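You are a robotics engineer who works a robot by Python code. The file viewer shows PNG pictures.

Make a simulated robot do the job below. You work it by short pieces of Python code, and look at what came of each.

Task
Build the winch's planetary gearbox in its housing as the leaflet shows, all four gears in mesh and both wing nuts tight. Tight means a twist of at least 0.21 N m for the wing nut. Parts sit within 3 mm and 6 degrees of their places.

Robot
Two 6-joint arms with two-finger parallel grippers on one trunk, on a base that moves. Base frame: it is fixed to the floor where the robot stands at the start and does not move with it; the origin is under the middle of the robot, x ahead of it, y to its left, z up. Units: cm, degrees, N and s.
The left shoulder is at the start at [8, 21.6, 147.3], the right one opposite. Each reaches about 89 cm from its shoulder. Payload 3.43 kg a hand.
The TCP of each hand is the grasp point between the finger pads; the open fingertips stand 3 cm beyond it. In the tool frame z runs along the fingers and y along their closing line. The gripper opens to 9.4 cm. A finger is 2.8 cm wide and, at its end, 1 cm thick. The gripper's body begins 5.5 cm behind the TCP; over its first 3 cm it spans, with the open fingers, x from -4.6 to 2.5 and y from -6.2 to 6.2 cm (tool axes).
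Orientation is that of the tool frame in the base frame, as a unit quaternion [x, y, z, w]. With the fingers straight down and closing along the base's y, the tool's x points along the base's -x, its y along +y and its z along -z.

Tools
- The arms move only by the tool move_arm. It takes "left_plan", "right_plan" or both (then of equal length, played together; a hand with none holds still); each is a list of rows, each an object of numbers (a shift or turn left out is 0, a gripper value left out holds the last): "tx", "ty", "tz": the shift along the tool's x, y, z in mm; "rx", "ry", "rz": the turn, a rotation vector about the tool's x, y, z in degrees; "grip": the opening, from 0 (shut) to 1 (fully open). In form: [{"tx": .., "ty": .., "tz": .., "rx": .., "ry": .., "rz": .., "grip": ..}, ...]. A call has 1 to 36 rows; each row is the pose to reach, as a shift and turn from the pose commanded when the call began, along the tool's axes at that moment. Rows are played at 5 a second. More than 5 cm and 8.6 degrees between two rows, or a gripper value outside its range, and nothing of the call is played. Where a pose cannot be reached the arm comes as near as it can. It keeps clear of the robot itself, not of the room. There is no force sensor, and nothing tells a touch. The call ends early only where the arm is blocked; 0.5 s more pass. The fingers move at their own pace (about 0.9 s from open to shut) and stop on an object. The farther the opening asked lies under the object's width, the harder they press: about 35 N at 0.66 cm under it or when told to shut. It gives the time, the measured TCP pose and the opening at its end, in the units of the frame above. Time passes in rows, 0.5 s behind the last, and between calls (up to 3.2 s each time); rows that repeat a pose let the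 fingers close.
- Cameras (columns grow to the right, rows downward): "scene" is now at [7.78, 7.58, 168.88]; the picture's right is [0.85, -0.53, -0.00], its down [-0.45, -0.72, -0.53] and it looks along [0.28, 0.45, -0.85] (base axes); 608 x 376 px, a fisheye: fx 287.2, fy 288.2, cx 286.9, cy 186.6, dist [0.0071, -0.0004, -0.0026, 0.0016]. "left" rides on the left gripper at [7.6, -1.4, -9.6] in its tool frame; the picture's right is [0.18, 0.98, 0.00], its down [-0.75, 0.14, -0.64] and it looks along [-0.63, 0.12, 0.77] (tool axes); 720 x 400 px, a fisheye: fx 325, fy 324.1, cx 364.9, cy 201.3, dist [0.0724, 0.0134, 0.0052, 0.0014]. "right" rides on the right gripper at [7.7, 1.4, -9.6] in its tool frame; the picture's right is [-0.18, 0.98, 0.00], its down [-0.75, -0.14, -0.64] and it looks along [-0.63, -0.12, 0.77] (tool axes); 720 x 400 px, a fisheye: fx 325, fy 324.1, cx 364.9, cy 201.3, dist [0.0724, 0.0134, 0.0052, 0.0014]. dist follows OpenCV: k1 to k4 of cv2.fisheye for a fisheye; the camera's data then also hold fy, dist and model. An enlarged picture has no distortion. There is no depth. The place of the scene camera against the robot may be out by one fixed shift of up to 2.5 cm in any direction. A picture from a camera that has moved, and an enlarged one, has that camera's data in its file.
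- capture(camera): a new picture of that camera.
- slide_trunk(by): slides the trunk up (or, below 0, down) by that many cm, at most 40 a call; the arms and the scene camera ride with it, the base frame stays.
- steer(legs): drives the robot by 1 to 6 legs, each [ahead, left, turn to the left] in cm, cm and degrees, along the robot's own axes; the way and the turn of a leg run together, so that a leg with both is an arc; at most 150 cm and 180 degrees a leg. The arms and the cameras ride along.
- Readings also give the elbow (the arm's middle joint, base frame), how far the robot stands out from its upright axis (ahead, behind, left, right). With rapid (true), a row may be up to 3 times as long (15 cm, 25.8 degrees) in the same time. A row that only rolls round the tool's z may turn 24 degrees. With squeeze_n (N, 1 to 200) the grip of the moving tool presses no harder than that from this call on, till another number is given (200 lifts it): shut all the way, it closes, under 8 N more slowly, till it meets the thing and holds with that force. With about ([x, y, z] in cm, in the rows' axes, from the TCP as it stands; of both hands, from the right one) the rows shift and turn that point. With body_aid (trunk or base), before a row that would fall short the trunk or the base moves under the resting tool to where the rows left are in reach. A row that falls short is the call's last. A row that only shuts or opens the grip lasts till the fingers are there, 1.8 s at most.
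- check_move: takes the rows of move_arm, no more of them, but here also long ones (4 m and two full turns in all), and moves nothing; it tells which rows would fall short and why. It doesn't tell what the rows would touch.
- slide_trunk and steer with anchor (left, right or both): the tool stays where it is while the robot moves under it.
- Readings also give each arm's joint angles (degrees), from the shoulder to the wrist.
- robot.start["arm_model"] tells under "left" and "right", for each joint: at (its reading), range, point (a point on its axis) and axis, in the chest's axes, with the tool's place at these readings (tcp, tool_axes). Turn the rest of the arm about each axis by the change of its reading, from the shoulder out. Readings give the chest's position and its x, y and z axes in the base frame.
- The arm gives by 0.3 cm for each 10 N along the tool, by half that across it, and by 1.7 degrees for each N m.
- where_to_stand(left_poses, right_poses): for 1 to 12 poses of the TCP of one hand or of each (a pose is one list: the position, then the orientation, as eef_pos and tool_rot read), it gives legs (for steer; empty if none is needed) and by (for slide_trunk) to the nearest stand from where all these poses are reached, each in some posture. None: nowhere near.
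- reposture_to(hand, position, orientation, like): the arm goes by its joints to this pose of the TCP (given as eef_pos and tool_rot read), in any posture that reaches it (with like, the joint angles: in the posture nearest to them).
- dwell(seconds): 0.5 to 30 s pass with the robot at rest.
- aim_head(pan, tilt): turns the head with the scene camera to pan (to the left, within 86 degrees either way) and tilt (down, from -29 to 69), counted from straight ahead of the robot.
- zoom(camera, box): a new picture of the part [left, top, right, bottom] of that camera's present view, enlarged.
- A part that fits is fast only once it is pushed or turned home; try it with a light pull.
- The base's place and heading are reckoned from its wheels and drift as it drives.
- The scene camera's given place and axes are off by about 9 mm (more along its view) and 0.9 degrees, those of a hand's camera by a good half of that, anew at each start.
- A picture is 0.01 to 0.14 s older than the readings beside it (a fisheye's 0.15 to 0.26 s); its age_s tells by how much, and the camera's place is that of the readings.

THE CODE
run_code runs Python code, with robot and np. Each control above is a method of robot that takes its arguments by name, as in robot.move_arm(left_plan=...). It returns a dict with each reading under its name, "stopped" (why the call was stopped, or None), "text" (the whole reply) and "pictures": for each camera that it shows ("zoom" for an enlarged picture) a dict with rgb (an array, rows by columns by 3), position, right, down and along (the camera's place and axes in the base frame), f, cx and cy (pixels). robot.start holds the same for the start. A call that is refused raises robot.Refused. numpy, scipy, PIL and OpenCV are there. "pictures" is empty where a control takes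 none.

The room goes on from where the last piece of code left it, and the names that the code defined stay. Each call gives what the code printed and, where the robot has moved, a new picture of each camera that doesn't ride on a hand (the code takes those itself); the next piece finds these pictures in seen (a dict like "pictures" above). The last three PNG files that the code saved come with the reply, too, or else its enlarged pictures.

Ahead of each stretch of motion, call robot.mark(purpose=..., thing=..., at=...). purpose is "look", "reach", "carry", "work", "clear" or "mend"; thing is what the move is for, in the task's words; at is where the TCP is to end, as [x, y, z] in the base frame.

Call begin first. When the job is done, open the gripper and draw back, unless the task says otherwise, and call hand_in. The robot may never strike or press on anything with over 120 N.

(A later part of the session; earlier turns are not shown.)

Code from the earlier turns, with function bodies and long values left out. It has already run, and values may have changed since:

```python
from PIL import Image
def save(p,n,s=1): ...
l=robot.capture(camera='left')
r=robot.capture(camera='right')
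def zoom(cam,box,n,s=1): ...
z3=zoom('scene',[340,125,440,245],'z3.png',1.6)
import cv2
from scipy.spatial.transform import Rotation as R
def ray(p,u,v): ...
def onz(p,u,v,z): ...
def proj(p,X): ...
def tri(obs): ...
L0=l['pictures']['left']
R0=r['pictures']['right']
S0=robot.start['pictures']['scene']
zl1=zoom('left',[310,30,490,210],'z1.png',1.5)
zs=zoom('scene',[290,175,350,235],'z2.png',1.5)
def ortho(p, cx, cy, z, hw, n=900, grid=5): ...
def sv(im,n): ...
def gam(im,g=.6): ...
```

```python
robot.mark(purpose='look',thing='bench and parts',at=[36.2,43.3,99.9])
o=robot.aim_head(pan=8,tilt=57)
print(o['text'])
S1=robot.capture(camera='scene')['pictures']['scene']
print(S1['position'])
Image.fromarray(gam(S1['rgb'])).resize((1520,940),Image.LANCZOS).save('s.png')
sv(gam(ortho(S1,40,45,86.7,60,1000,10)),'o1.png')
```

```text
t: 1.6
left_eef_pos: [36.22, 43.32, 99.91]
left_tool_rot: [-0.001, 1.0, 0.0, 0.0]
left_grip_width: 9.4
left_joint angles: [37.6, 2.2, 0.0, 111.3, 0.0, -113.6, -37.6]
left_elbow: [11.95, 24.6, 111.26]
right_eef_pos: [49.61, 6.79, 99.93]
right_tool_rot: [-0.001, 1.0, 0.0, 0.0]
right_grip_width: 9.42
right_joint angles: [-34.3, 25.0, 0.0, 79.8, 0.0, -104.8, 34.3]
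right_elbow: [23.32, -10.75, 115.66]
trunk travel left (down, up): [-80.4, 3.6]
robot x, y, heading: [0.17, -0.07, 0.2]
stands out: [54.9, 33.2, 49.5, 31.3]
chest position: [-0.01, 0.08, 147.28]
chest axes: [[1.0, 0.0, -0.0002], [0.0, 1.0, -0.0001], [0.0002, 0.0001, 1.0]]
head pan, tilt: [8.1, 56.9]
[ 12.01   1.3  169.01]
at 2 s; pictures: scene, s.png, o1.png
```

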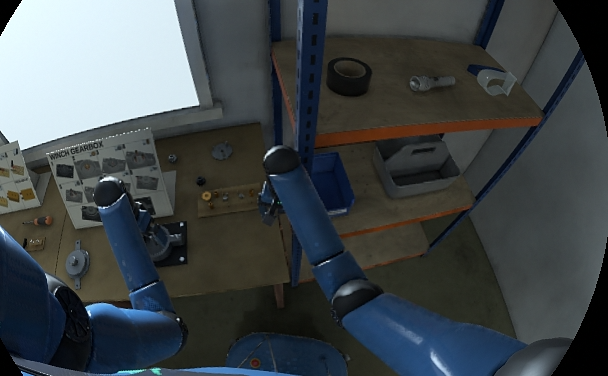

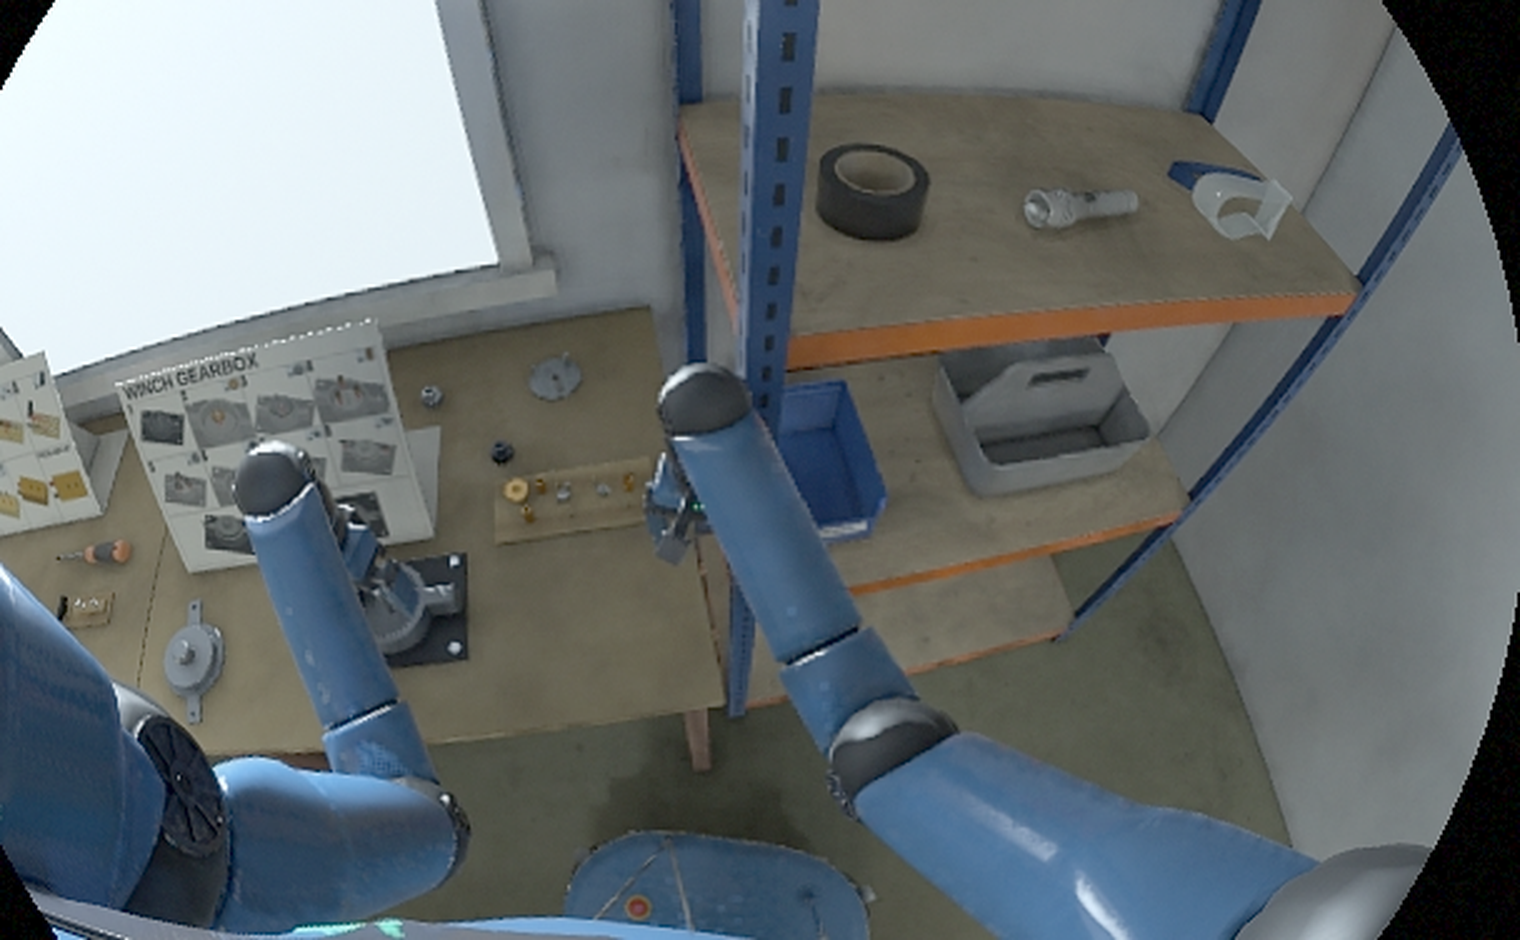

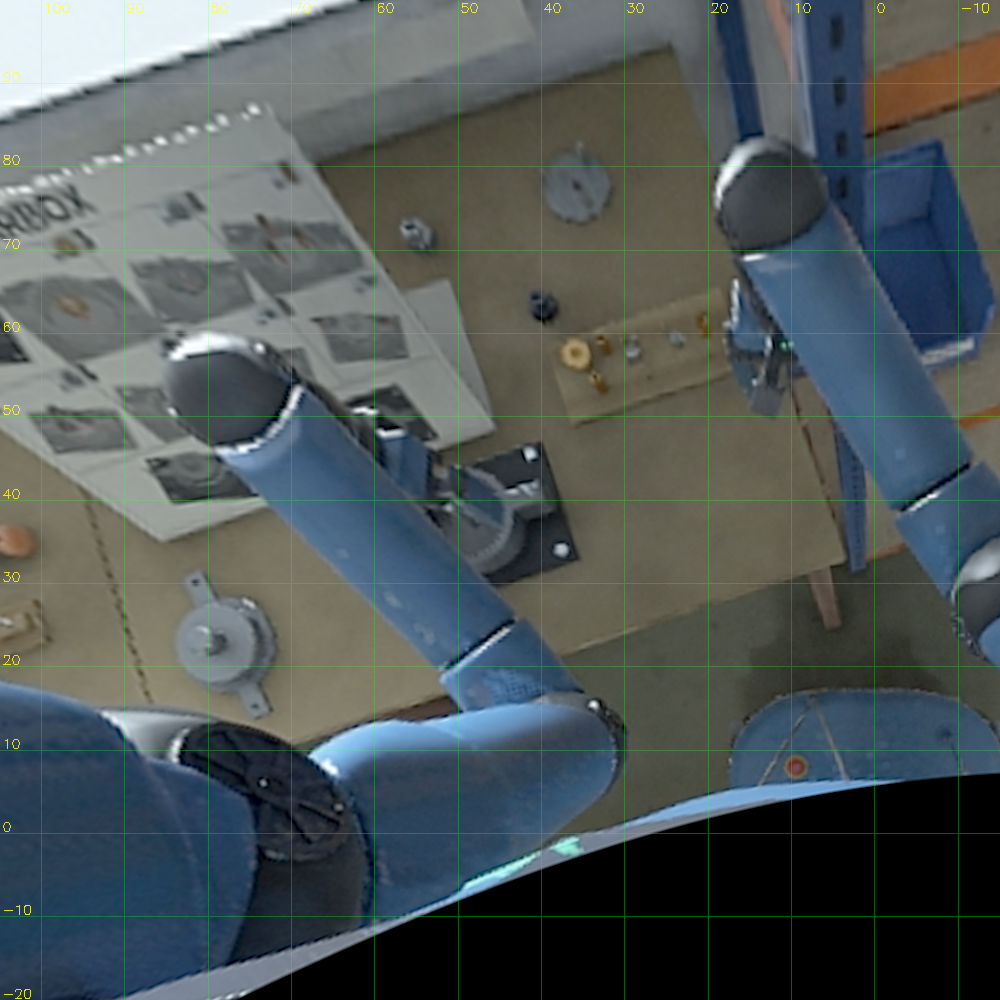

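```python
def zoomg(cam,box,n,s=1.5,g=.65):
    z=robot.zoom(camera=cam,box=box)['pictures']['zoom']
    im=Image.fromarray(gam(z['rgb'],g)); im=im.resize((int(im.width*s),int(im.height*s)),Image.LANCZOS); im.save(n); return z
a1=zoomg('scene',[0,130,170,310],'z1.png',1.8)
a2=zoomg('scene',[140,115,290,265],'z2.png',1.8)
a3=zoomg('scene',[300,110,480,230],'z3.png',1.8)
```

```text
at 2 s; pictures: z1.png, z2.png, z3.png
```

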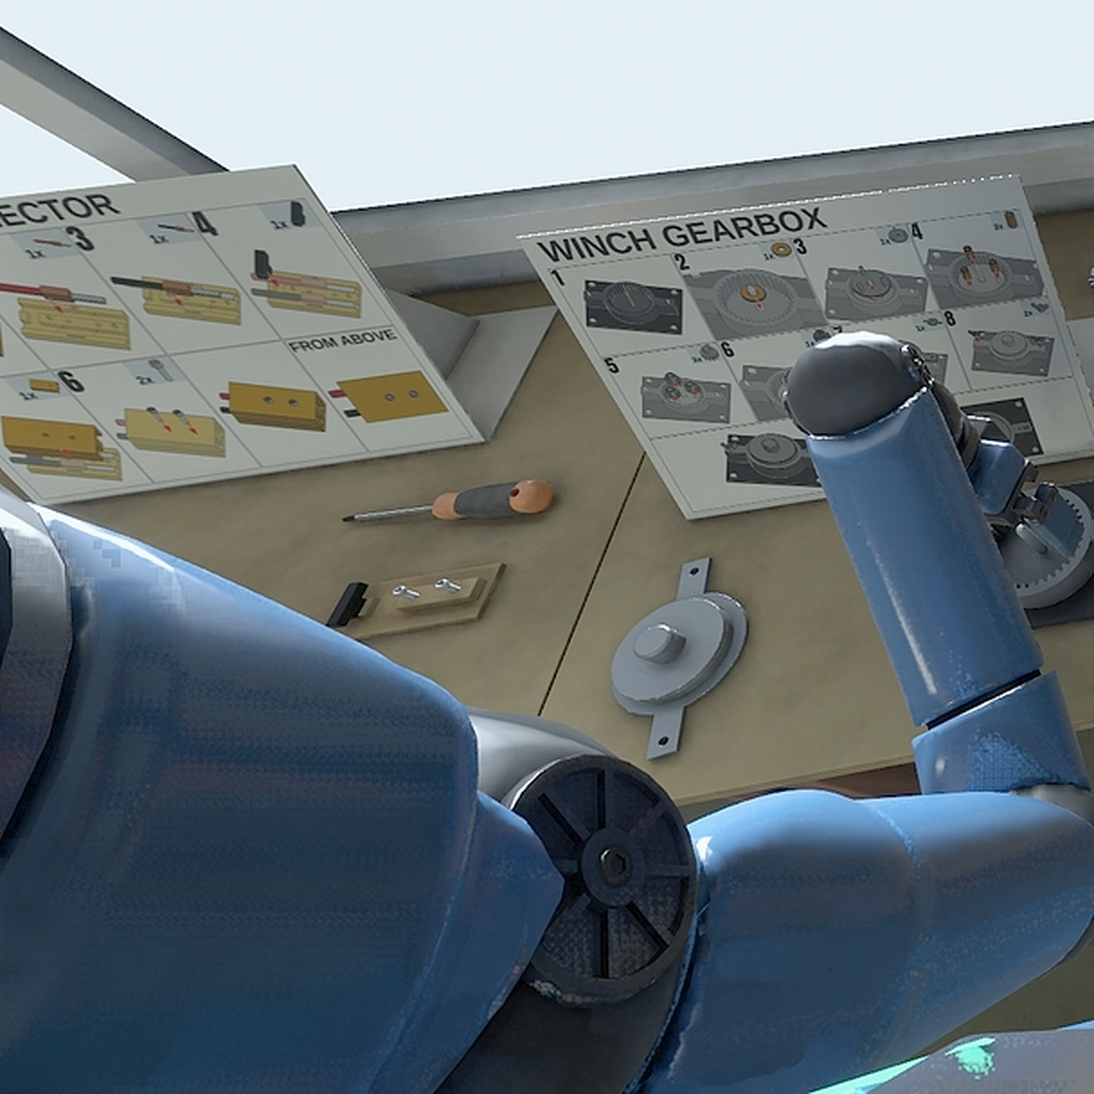

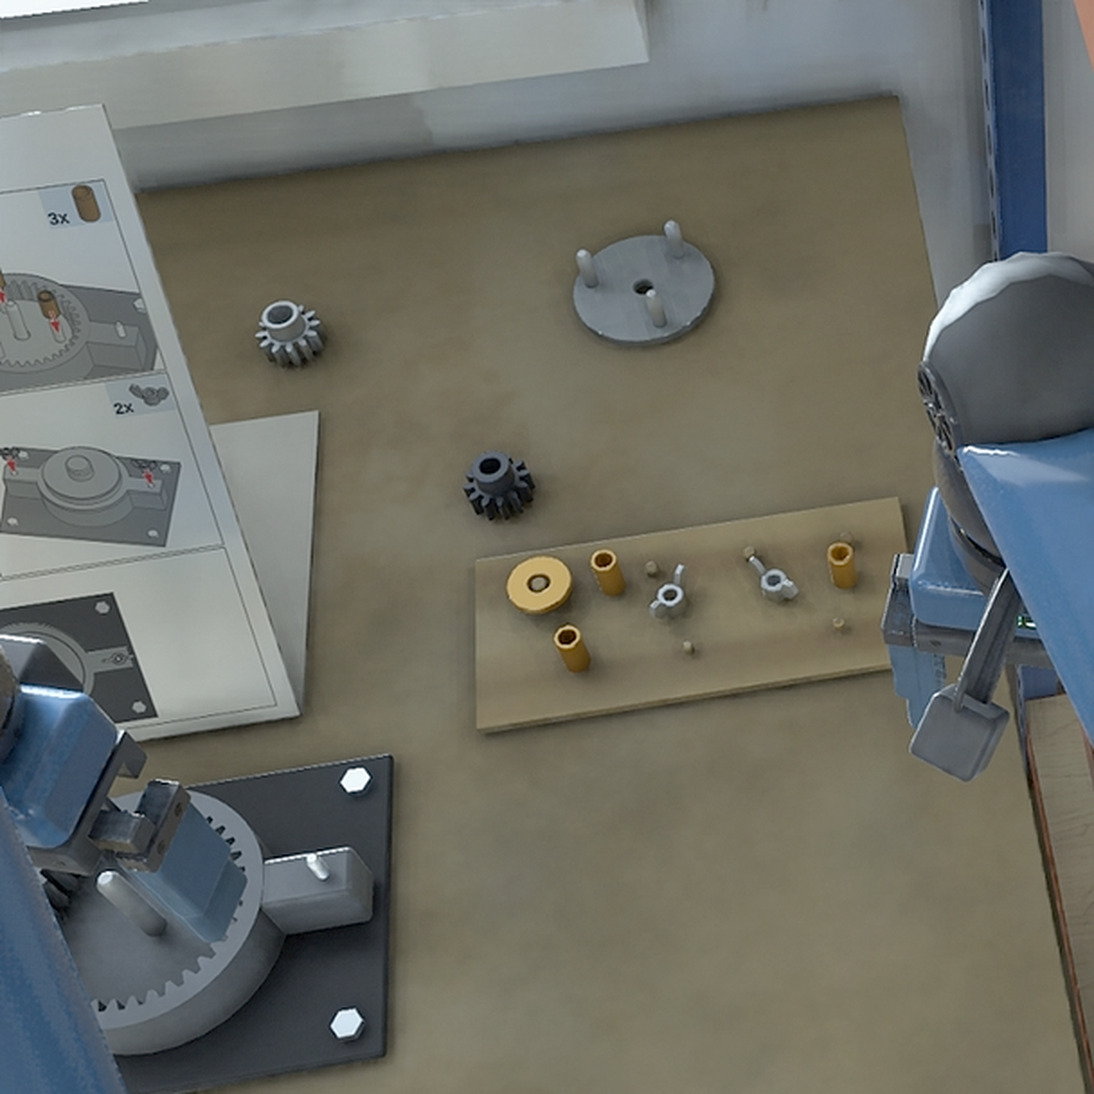

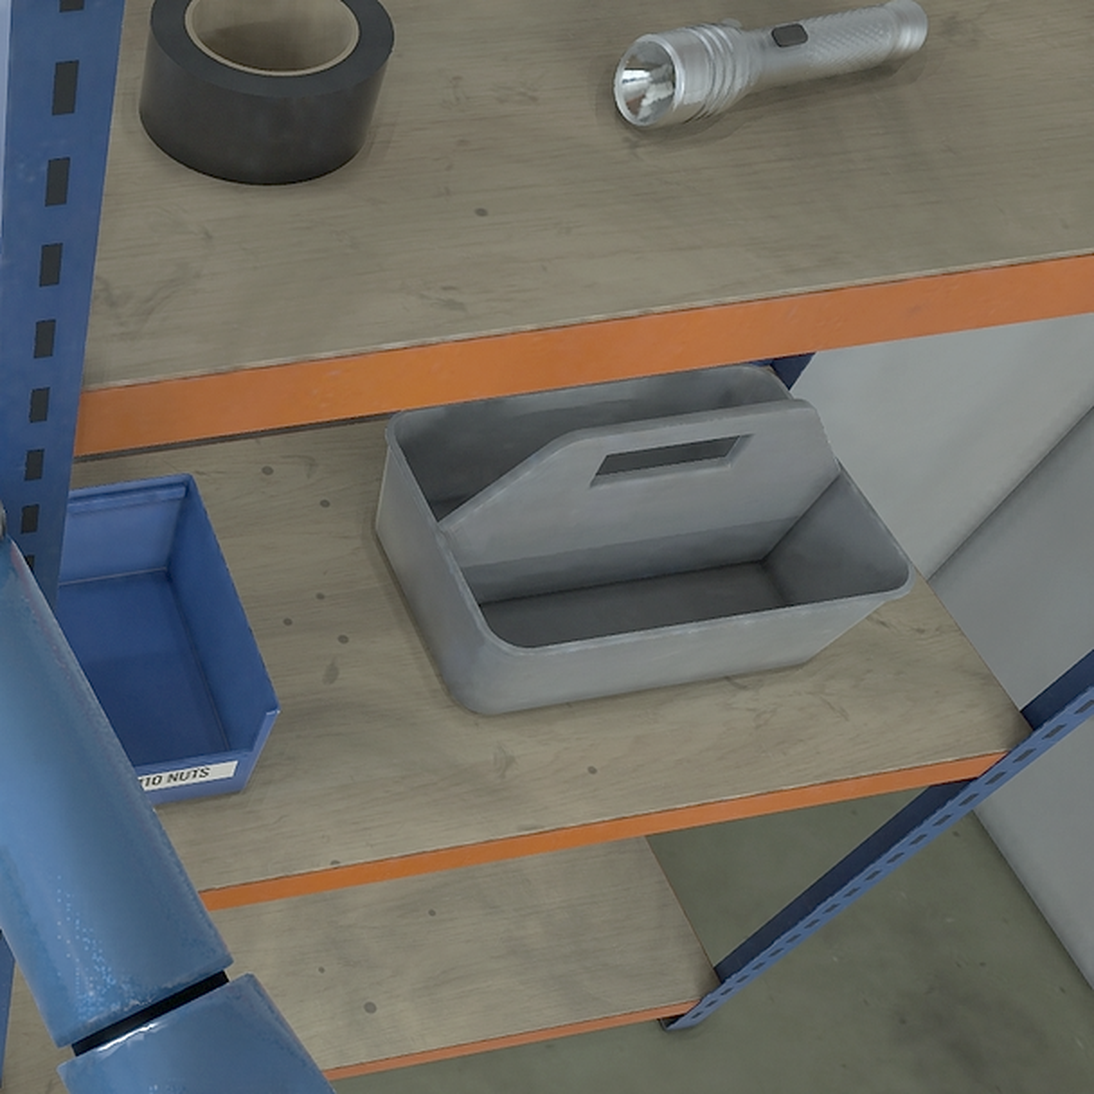

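```python
H=np.radians(19); Nn=np.array([np.cos(H),np.sin(H),0]); Tt=np.array([-np.sin(H),np.cos(H),0])
def nt(X): return np.array([X@Nn,X@Tt,X[2]])
a4=zoomg('scene',[215,255,375,376],'z1.png',1.8,.5)
a5=zoomg('scene',[70,270,170,340],'z2.png',1.5,.5)
for n,(u,v) in dict(leg1=(693,770),leg2=(711,768),post=(737,716)).items(): print(n,nt(onz(S1,u/2.5,v/2.5,0)))
for zz in (15,25,35):
  print(zz,[onz(S1,u/2.5,v/2.5,zz) for (u,v) in [(567,900),(600,843),(640,831),(730,838),(830,862),(868,915)]])
for n,(u,v) in dict(corner=(724,706),edge=(440,743),edge2=(210,754),back=(650,307),leafL=(190,572),leafR=(434,537),leafB=(440,427),seam=(140,690)).items(): print(n,nt(onz(S1,u/2.5,v/2.5,86.5)))
# leaflet top corner
tR=nt(onz(S1,434/2.5,537/2.5,86.5))[1]
d=ray(a2,103/1.8,105/1.8); s=(tR-a2['position']@Tt)/(d@Tt); print('top R',nt(a2['position']+s*d))
tL=nt(onz(S1,190/2.5,572/2.5,86.5))[1]
d=ray(a1,516/1.8,237/1.8); s=(tL-a1['position']@Tt)/(d@Tt); print('top L',nt(a1['position']+s*d))
```

```text
leg1 [38.9  -2.21  0.  ]
leg2 [38.61 -6.39  0.  ]
post [ 49.85 -14.79   0.  ]
15 [array([ 2.87, 30.92, 15.  ]), array([16.35, 26.34, 15.  ]), array([20.43, 18.59, 15.  ]), array([21.84,  0.05, 15.  ]), array([ 19.04, -21.05,  15.  ]), array([  8.3 , -30.16,  15.  ])]
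25 [array([ 3.47, 29.  , 25.  ]), array([16.07, 24.72, 25.  ]), array([19.88, 17.46, 25.  ]), array([21.2 ,  0.13, 25.  ]), array([ 18.58, -19.6 ,  25.  ]), array([  8.54, -28.12,  25.  ])]
35 [array([ 4.06, 27.07, 35.  ]), array([15.78, 23.09, 35.  ]), array([19.34, 16.34, 35.  ]), array([20.56,  0.21, 35.  ]), array([ 18.12, -18.15,  35.  ]), array([  8.79, -26.08,  35.  ])]
corner [31.84 -7.35 86.5 ]
edge [32.27 26.99 86.5 ]
edge2 [32.72 61.7  86.5 ]
back [97.05 -7.89 86.5 ]
leafL [60.91 69.15 86.5 ]
leafR [60.57 27.1  86.5 ]
leafB [79.24 26.66 86.5 ]
seam [42.49 76.51 86.5 ]
top R [ 77.09  27.1  111.76]
top L [ 76.46  69.15 112.71]
at 2 s; pictures: z1.png, z2.png
```

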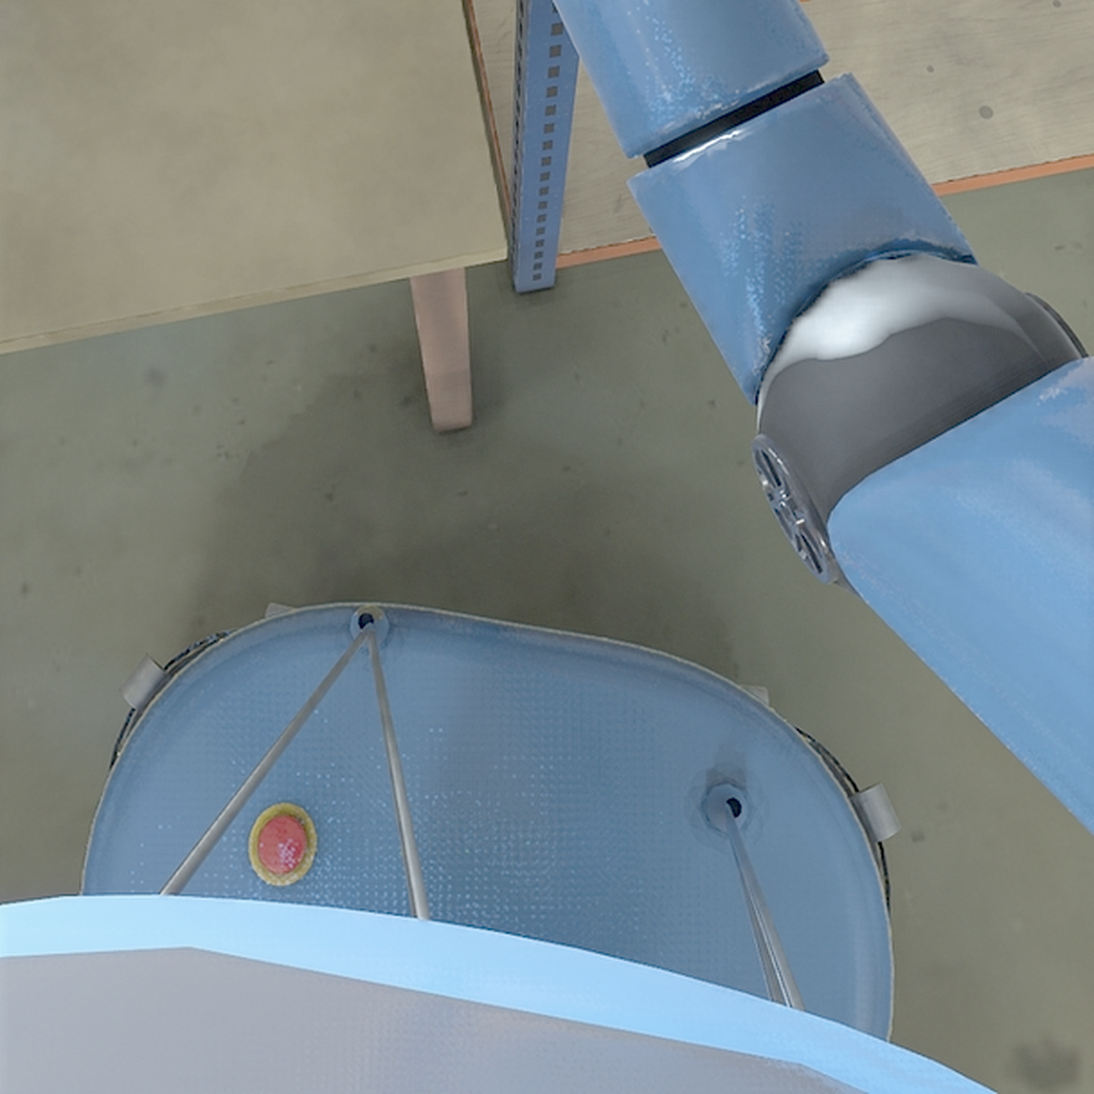

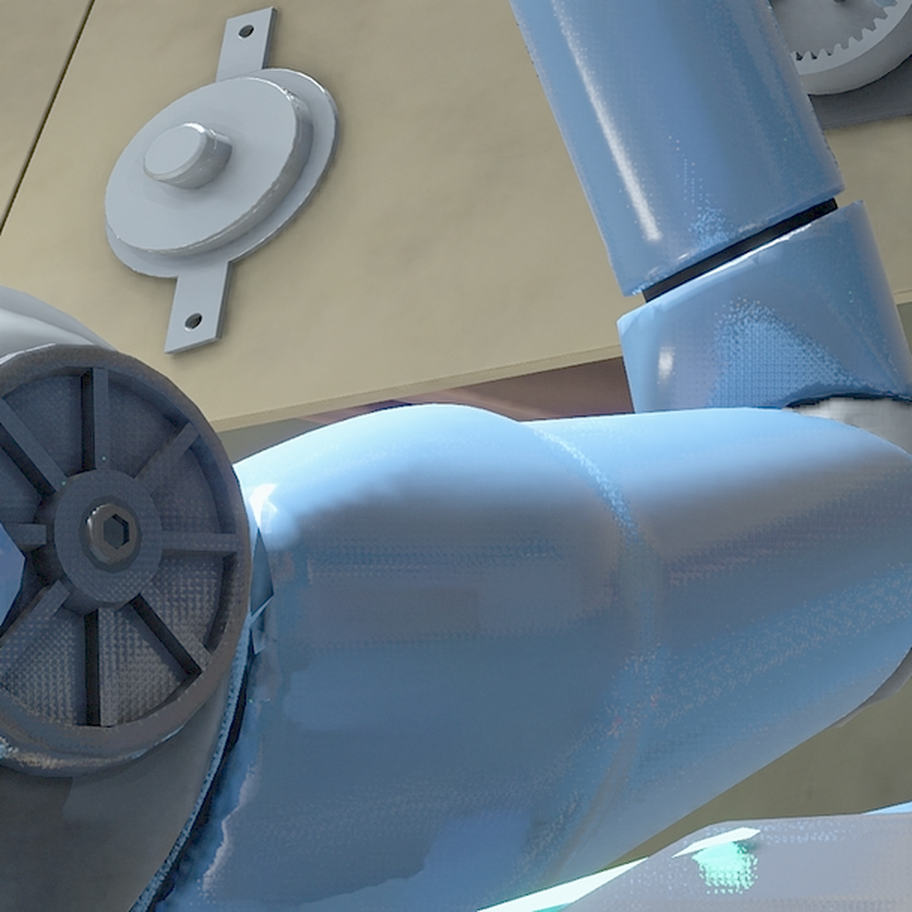

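```python
R0m=np.array([[-1.,0,0],[0,1,0],[0,0,-1]])
def Rz(a): return R.from_euler('z',a,degrees=True).as_matrix()
def down(yaw): return Rz(yaw)@R0m
st={'o':o}
def pose(h):
    o=st['o']; return np.array(o[h+'_eef_pos'],float),R.from_quat(o[h+'_tool_rot']).as_matrix()
def yawof(M): 
    return np.degrees(np.arctan2(-M[0,1],M[1,1]))
def row(P0,M0,P,M,g=None):
    t=M0.T@(np.asarray(P,float)-P0)*10; rv=R.from_matrix(M0.T@M).as_rotvec(degrees=True)
    d=dict(tx=t[0],ty=t[1],tz=t[2],rx=rv[0],ry=rv[1],rz=rv[2]); d={k:float(round(v,3)) for k,v in d.items()}
    if g is not None: d['grip']=float(g)
    return d
def plan(P0,M0,wps,v=3.2,w=8.,g=None,n=None,blend=2.0):
    # wps: list of (P,M); smooth path with eased ends
    Ps=[P0]+[np.asarray(p,float) for p,_ in wps]; Ms=[M0]+[m for _,m in wps]
    S=[0.]; 
    for i in range(len(wps)):
        a=np.linalg.norm(R.from_matrix(Ms[i].T@Ms[i+1]).as_rotvec(degrees=True))
        S.append(S[-1]+max(np.linalg.norm(Ps[i+1]-Ps[i])/v,a/w,1e-6))
    T=S[-1]
    N=n or max(1,int(np.ceil(T+(1.0 if T>1.5 else 0))))
    # trapezoid
    sp=np.ones(N)
    if N>=3: sp[0]=.55; sp[-1]=.45
    ss=np.cumsum(sp)/sp.sum()*T
    out=[]
    for s in ss:
        i=min(max(np.searchsorted(S,s-1e-9)-1,0),len(wps)-1); f=(s-S[i])/(S[i+1]-S[i])
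        P=Ps[i]+f*(Ps[i+1]-Ps[i]); M=Ms[i]@R.from_rotvec(f*R.from_matrix(Ms[i].T@Ms[i+1]).as_rotvec()).as_matrix()
        out.append(row(P0,M0,P,M,g))
    return out
def rep(o,h=None):
    st['o']=o
    for k in ([h] if h else ['left','right']):
        P,M=pose(k); print(k,P,'yaw %.2f'%yawof(M),'z-axis',np.round(np.degrees(M[:2,2]),2),'grip',o[k+'_grip_width'],'j',o[k+'_joint angles'])
    print('t',o['t'],'stopped',o['stopped'],'chest z',o['chest position'][2])
def go(h,wps,g=None,v=3.2,w=8.,n=None,extra=(),**kw):
    P0,M0=pose(h); rows=plan(P0,M0,wps,v,w,g,n)+list(extra)
    o=robot.move_arm(**{h+'_plan':rows},**kw); rep(o,h); return o
robot.mark(purpose='reach',thing='washer',at=[38,-10,101])
go('right',[([38,-10,101],down(0))])
robot.mark(purpose='reach',thing='washer',at=[45.2,37.8,101])
o=robot.steer(legs=[[11.7,33.5,19]]); rep(o); print(o['text'])
```

```text
right [ 37.92 -10.01 100.8 ] yaw 0.00 z-axis [0.23 0.34] grip 9.42 j [-20.9, -3.0, 0.0, 118.7, 0.2, -115.4, 21.0]
t 3.6 stopped None chest z 147.28
left [26.79 87.15 99.88] yaw 18.19 z-axis [0.11 0.02] grip 9.4 j [37.5, 2.3, 0.0, 111.2, 0.0, -113.5, -37.5]
right [ 45.05  37.   100.7 ] yaw 18.19 z-axis [0.34 0.05] grip 9.42 j [-21.1, -3.0, 0.0, 118.7, 0.0, -115.3, 21.0]
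t 6.5 stopped None chest z 147.29
t: 6.5
left_eef_pos: [26.79, 87.15, 99.88]
left_tool_rot: [-0.158, 0.987, 0.0, 0.001]
left_grip_width: 9.4
left_joint angles: [37.5, 2.3, 0.0, 111.2, 0.0, -113.5, -37.5]
left_elbow: [9.52, 61.77, 111.0]
right_eef_pos: [45.05, 37.0, 100.7]
right_tool_rot: [-0.158, 0.987, 0.0, 0.003]
right_grip_width: 9.42
right_joint angles: [-21.1, -3.0, 0.0, 118.7, 0.0, -115.3, 21.0]
right_elbow: [21.58, 17.66, 110.81]
trunk travel left (down, up): [-80.4, 3.6]
robot x, y, heading: [5.7, 34.26, 18.2]
stands out: [43.0, 41.0, 49.7, 38.1]
chest position: [5.86, 34.71, 147.29]
chest axes: [[0.9502, 0.3117, -0.0005], [-0.3117, 0.9502, -0.0015], [0.0001, 0.0016, 1.0]]
head pan, tilt: [8.1, 57.0]
at 6 s; pictures: scene
```

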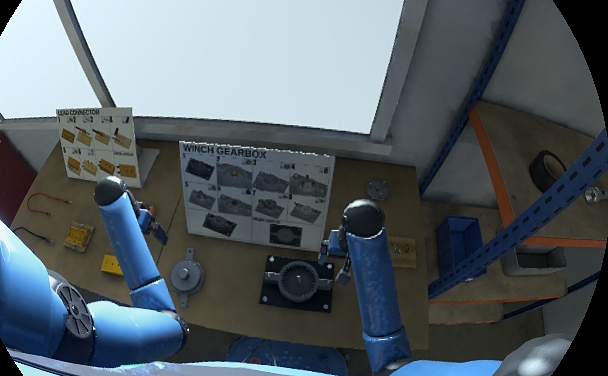

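```python
def cap(h):
    o=robot.capture(camera=h); st['o']=o if 'right_eef_pos' in o else st['o']
    p=o['pictures'][h]
    if h!='scene': p['tcp']=pose(h)
    return p
S2=cap('scene'); R1=cap('right'); L1=cap('left')
print(st['o']['text'])
b1=zoomg('scene',[175,130,345,260],'z1.png',2.2,.8)
save(R1,'r.png',2); save(L1,'l.png',2)
```

```text
t: 6.5
left_eef_pos: [26.79, 87.15, 99.88]
left_tool_rot: [-0.158, 0.987, 0.0, 0.001]
left_grip_width: 9.4
left_joint angles: [37.5, 2.3, 0.0, 111.2, 0.0, -113.5, -37.5]
left_elbow: [9.52, 61.77, 111.0]
right_eef_pos: [45.05, 37.0, 100.7]
right_tool_rot: [-0.158, 0.987, 0.0, 0.003]
right_grip_width: 9.42
right_joint angles: [-21.1, -3.0, 0.0, 118.7, 0.0, -115.3, 21.0]
right_elbow: [21.58, 17.66, 110.81]
trunk travel left (down, up): [-80.4, 3.6]
robot x, y, heading: [5.7, 34.26, 18.2]
stands out: [43.0, 41.0, 49.7, 38.1]
chest position: [5.86, 34.71, 147.29]
chest axes: [[0.9502, 0.3117, -0.0005], [-0.3117, 0.9502, -0.0015], [0.0001, 0.0016, 1.0]]
head pan, tilt: [8.1, 57.0]
at 6 s; pictures: z1.png, r.png, l.png
```

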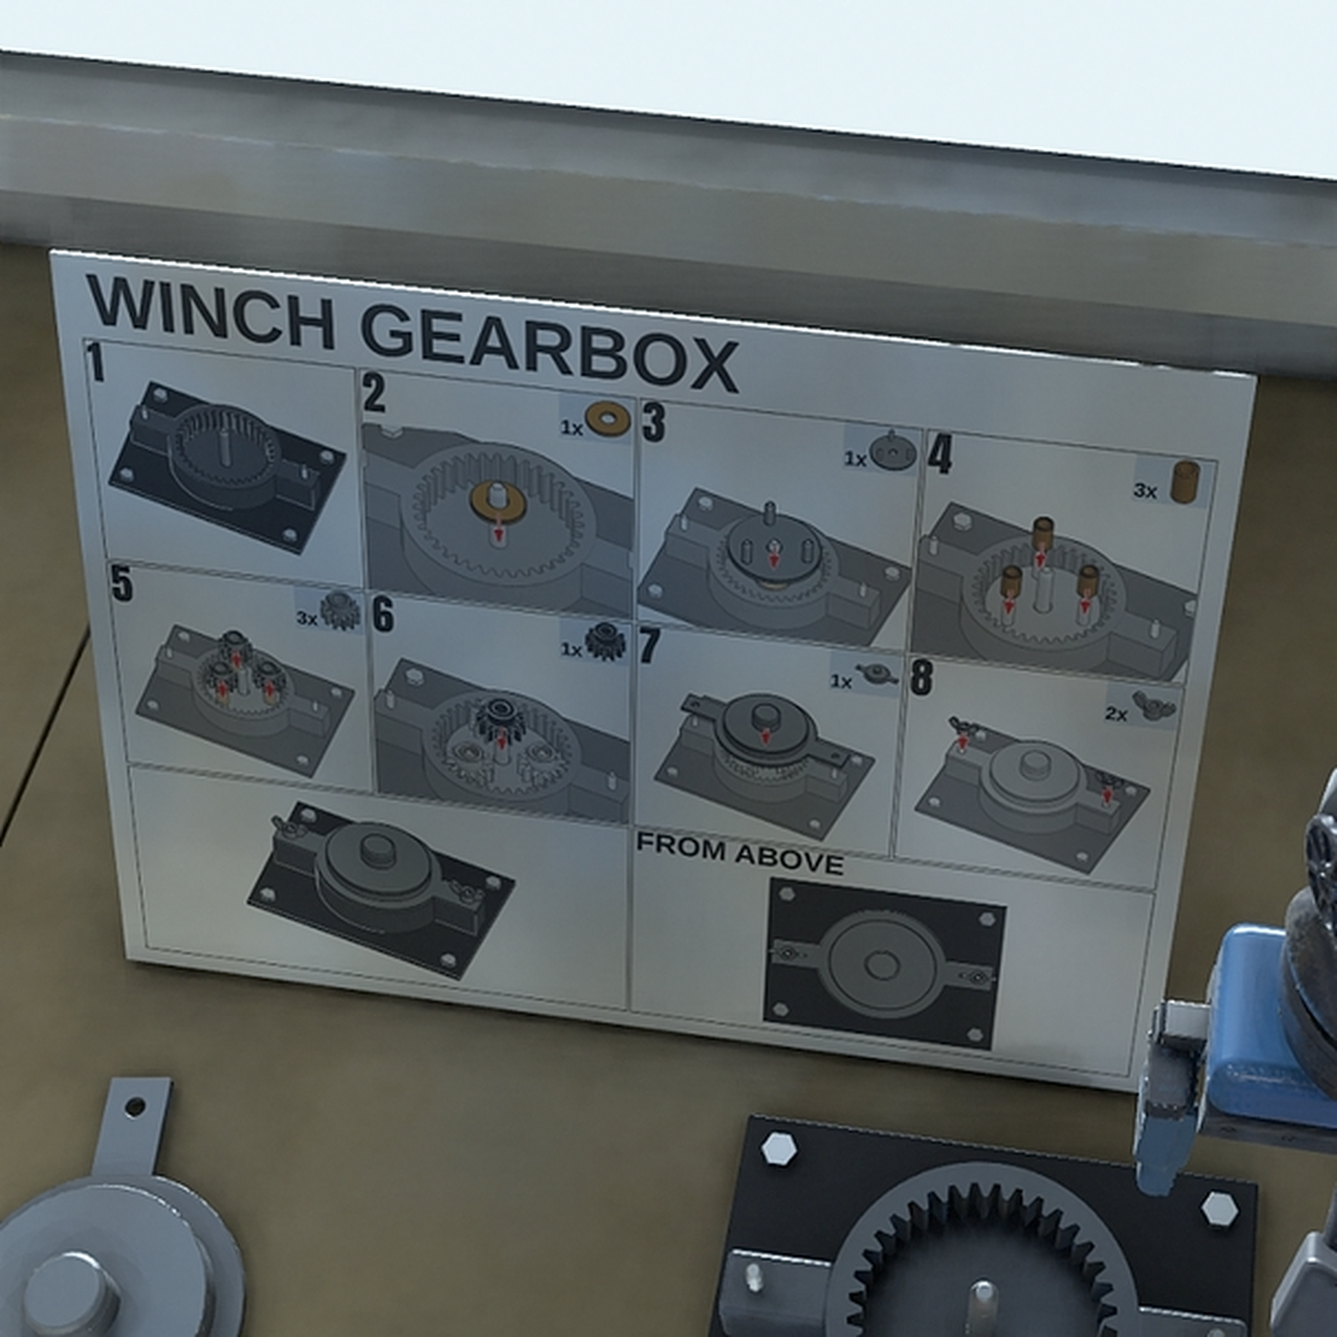

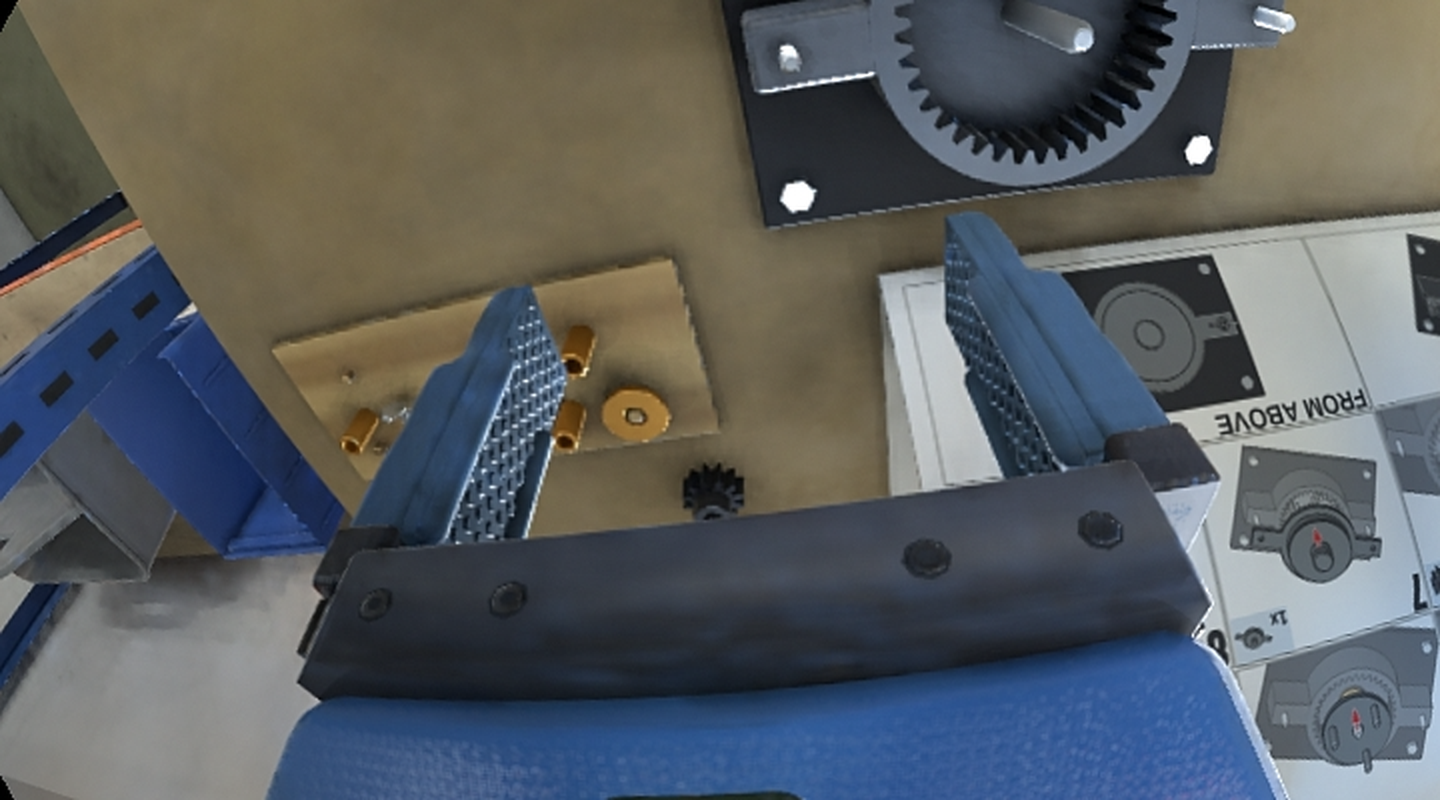

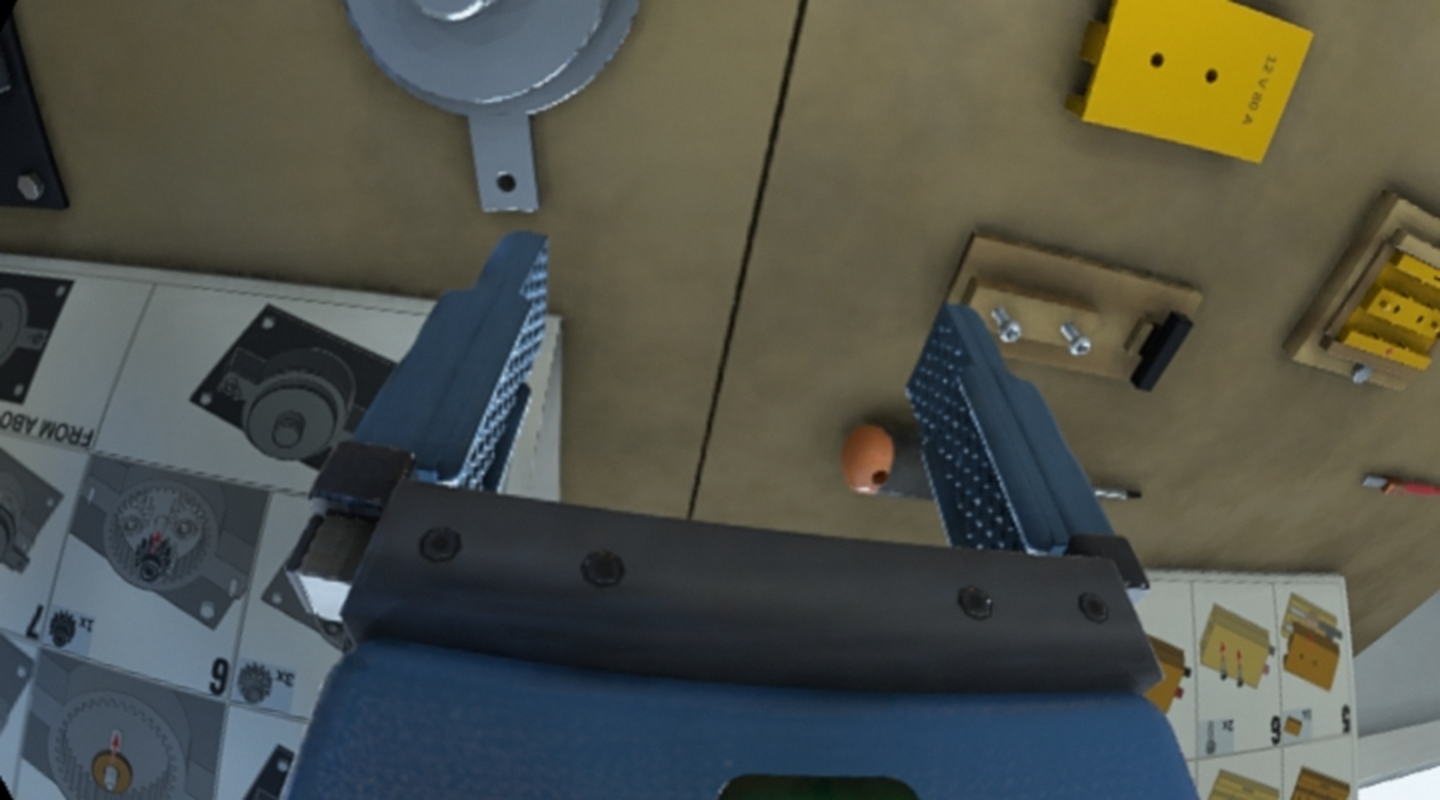

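```python
import time
t0=time.time()
class View:
    def __init__(s,h,full=True,boxes=None):
        s.h=h; s.p=cap(h); s.tiles=[]; p=s.p
        s.A=np.stack([p['right'],p['down'],p['along']],1); u,_,vt=np.linalg.svd(s.A); s.A=u@vt
        s.C=np.array(p['position'],float); s.tcp=p.get('tcp'); s.grip=st['o'].get(h+'_grip_width'); s.t=st['o']['t']
        if full:
            boxes=[[x,y,x+140,y+140] for y in (0,120,240) for x in (0,116,232,348,464,580)]
        for b in boxes or []: s.add(b)
    def add(s,b):
        z=robot.zoom(camera=s.h,box=[int(v) for v in b])['pictures']['zoom']; s.tiles.append(z); return z
R1v=View('right'); print(time.time()-t0)
L1v=View('left')
f1=zoomg('right',[180,130,320,280],'z1.png',1.4,.7)
f2=zoomg('right',[450,95,600,245],'z2.png',1.4,.7)
f3=zoomg('scene',[305,215,375,295],'z3.png',1.6,.6)
print(R1v.tiles[3]['f'],R1v.tiles[3]['cx'],R1v.tiles[3]['along'],R1['along'])
```

```text
27.313743352890015
1364.6 100.1 [ 0.64  0.09 -0.76] [ 0.64  0.09 -0.76]
at 6 s; pictures: z1.png, z2.png, z3.png
```

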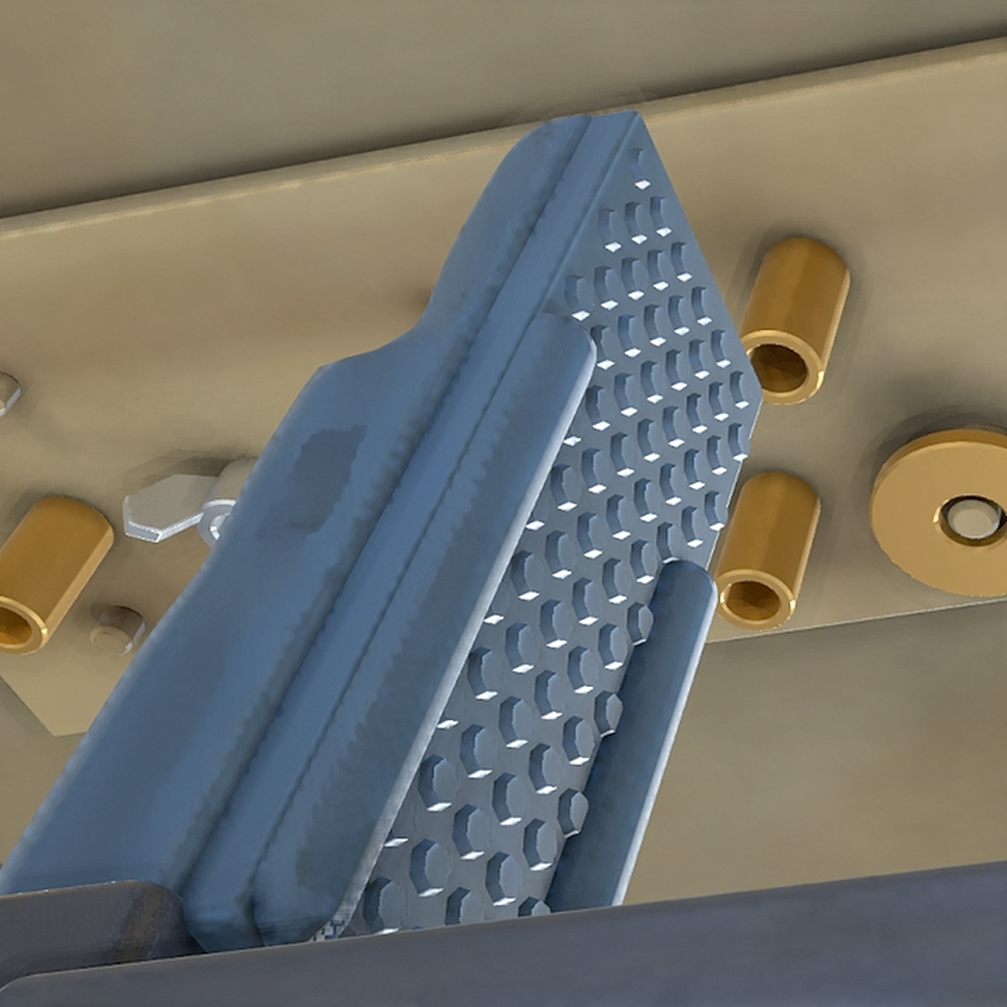

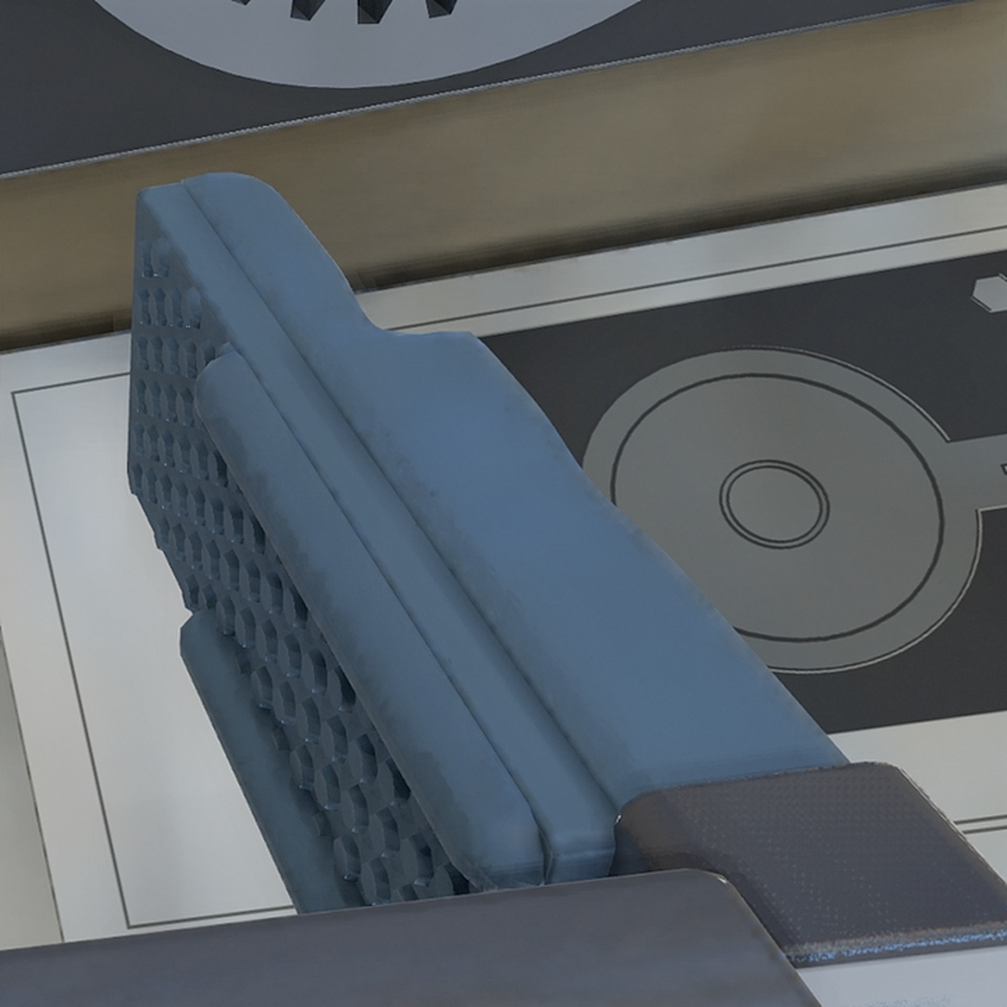

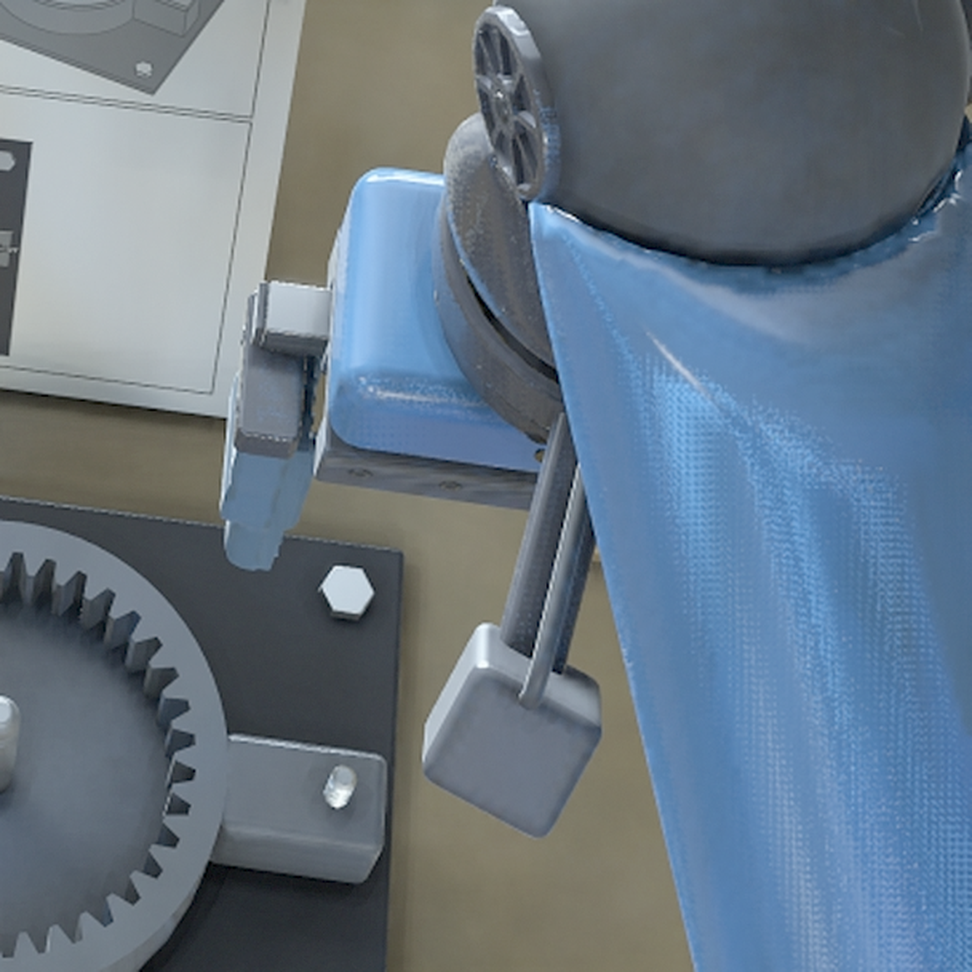

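```python
from scipy.optimize import least_squares
from scipy.ndimage import map_coordinates, gaussian_filter1d
CAL={'right':np.zeros(6),'left':np.zeros(6),'scene':np.zeros(6)}
def camof(v,cal=None):
    c=CAL[v.h] if cal is None else cal
    return v.C+v.A@c[:3], v.A@R.from_rotvec(c[3:],degrees=True).as_matrix()
def camray(v,p,u,w):   # ray in camera axes from pixel of picture p
    return np.array([ray(p,u,w)@p[k] for k in ('right','down','along')])
def tocam(v,X,cal=None):
    C,A=camof(v,cal); return (np.asarray(X,float)-C)@A
def samplecam(v,x):
    sh=x.shape[:-1]; x=x.reshape(-1,3); out=np.zeros((len(x),3),np.float32); best=np.full(len(x),-1e9)
    for p in [v.p]+v.tiles:
        Xp=p['position']+x@np.linalg.inv(np.stack([p['right'],p['down'],p['along']],1))
        uv=proj(p,Xp); hh,ww=p['rgb'].shape[:2]
        m=np.minimum(np.minimum(uv[:,0],ww-1-uv[:,0]),np.minimum(uv[:,1],hh-1-uv[:,1]))
        sc=np.where((m>0)&(x[:,2]>0),(np.minimum(m,25)*100+p['f']*.3+m*.1) if p is not v.p else 0.,-1e9)
        k=sc>best
        if k.any():
            for c in range(3): out[k,c]=map_coordinates(p['rgb'][...,c].astype(np.float32),[uv[k,1],uv[k,0]],order=1)
            best[k]=sc[k]
    return out.reshape(sh+(3,))
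def sample(v,X): return samplecam(v,tocam(v,X))
def vortho(v,c,hw,n=700,grid=1,g=.7,circles=(),pts=()):
    cx,cy,z=c; s=2*hw/n
    jj,ii=np.meshgrid(np.arange(n),np.arange(n))
    X=np.stack([cx+hw-(ii+.5)*s,cy+hw-(jj+.5)*s,np.full((n,n),float(z))],-1)
    im=np.ascontiguousarray(gam(sample(v,X).clip(0,255),g))
    if grid:
        ov=im.copy()
        for q in np.arange(np.ceil((cx-hw)/grid)*grid,cx+hw,grid):
            i=int(round((cx+hw-q)/s-.5)); cv2.line(ov,(0,i),(n,i),(0,255,0),1); cv2.putText(im,'%g'%round(q,2),(2,i-2),0,.45,(255,255,0),1)
        for q in np.arange(np.ceil((cy-hw)/grid)*grid,cy+hw,grid):
            j=int(round((cy+hw-q)/s-.5)); cv2.line(ov,(j,0),(j,n),(0,255,0),1); cv2.putText(im,'%g'%round(q,2),(j+2,12),0,.45,(255,255,0),1)
        im=cv2.addWeighted(im,.75,ov,.25,0)
    C,_=camof(v)
    def px(Q):
        Q=np.atleast_2d(Q); Q=C+(Q-C)*((z-C[2])/(Q[:,2:]-C[2]))
        return np.stack([(cy+hw-Q[:,1])/s-.5,(cx+hw-Q[:,0])/s-.5],1)
    for cc,r_ in circles:
        a=np.linspace(0,2*np.pi,73); Q=np.asarray(cc,float)+r_*np.stack([np.cos(a),np.sin(a),0*a],1)
        for u in px(Q): cv2.circle(im,(int(round(u[0])),int(round(u[1]))),1,(255,0,0),-1)
    for q in pts:
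        u=px(np.asarray(q,float))[0]; cv2.drawMarker(im,(int(round(u[0])),int(round(u[1]))),(255,0,255),0,9,1)
    return im
def w2ray(v,X):
    x=tocam(v,X); return x/np.linalg.norm(x,axis=-1,keepdims=True)
def hit(v,rc,z,cal=None):
    C,A=camof(v,cal); d=rc@A.T; return C+d*((z-C[2])/d[...,2:3])
# nominal camera in tool frame
P,M=R1v.tcp; AT={'right':M.T@R1v.A}; CT={'right':M.T@(R1v.C-P)}
P,M=L1v.tcp; AT['left']=M.T@L1v.A; CT['left']=M.T@(L1v.C-P)
P,M=np.array(robot.start['right_eef_pos']),R.from_quat(robot.start['right_tool_rot']).as_matrix()
np.set_printoptions(precision=3)
print(AT['right'],CT['right'],M.T@np.stack([R0['right'],R0['down'],R0['along']],1),M.T@(R0['position']-P))
print(AT['left'],CT['left'])
FR=[(camray(R1v,f1,637/1.4,112/1.4),-1),(camray(R1v,f1,761/1.4,402/1.4),-1),(camray(R1v,f2,137/1.4,190/1.4),1),(camray(R1v,f2,128/1.4,490/1.4),1)]
for rc,s in FR:
    d=AT['right']@rc; print(CT['right']+d*(3-CT['right'][2])/d[2])
sv(vortho(R1v,[48,40,90],15,1100,2),'o1.png')
```

```text
[[-0.185 -0.755 -0.63 ]
 [ 0.983 -0.142 -0.118]
 [-0.001 -0.641  0.768]] [ 7.724  1.39  -9.767] [[-0.186 -0.753 -0.631]
 [ 0.983 -0.142 -0.119]
 [ 0.    -0.642  0.767]] [ 7.707  1.535 -9.73 ]
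[[ 0.183 -0.755 -0.63 ]
 [ 0.983  0.141  0.116]
 [ 0.001 -0.641  0.768]] [ 7.444 -1.414 -9.684]
[ 1.532 -4.413  3.   ]
[-1.187 -4.445  3.   ]
[1.542 4.939 3.   ]
[-1.285  4.956  3.   ]
at 6 s; pictures: o1.png
```

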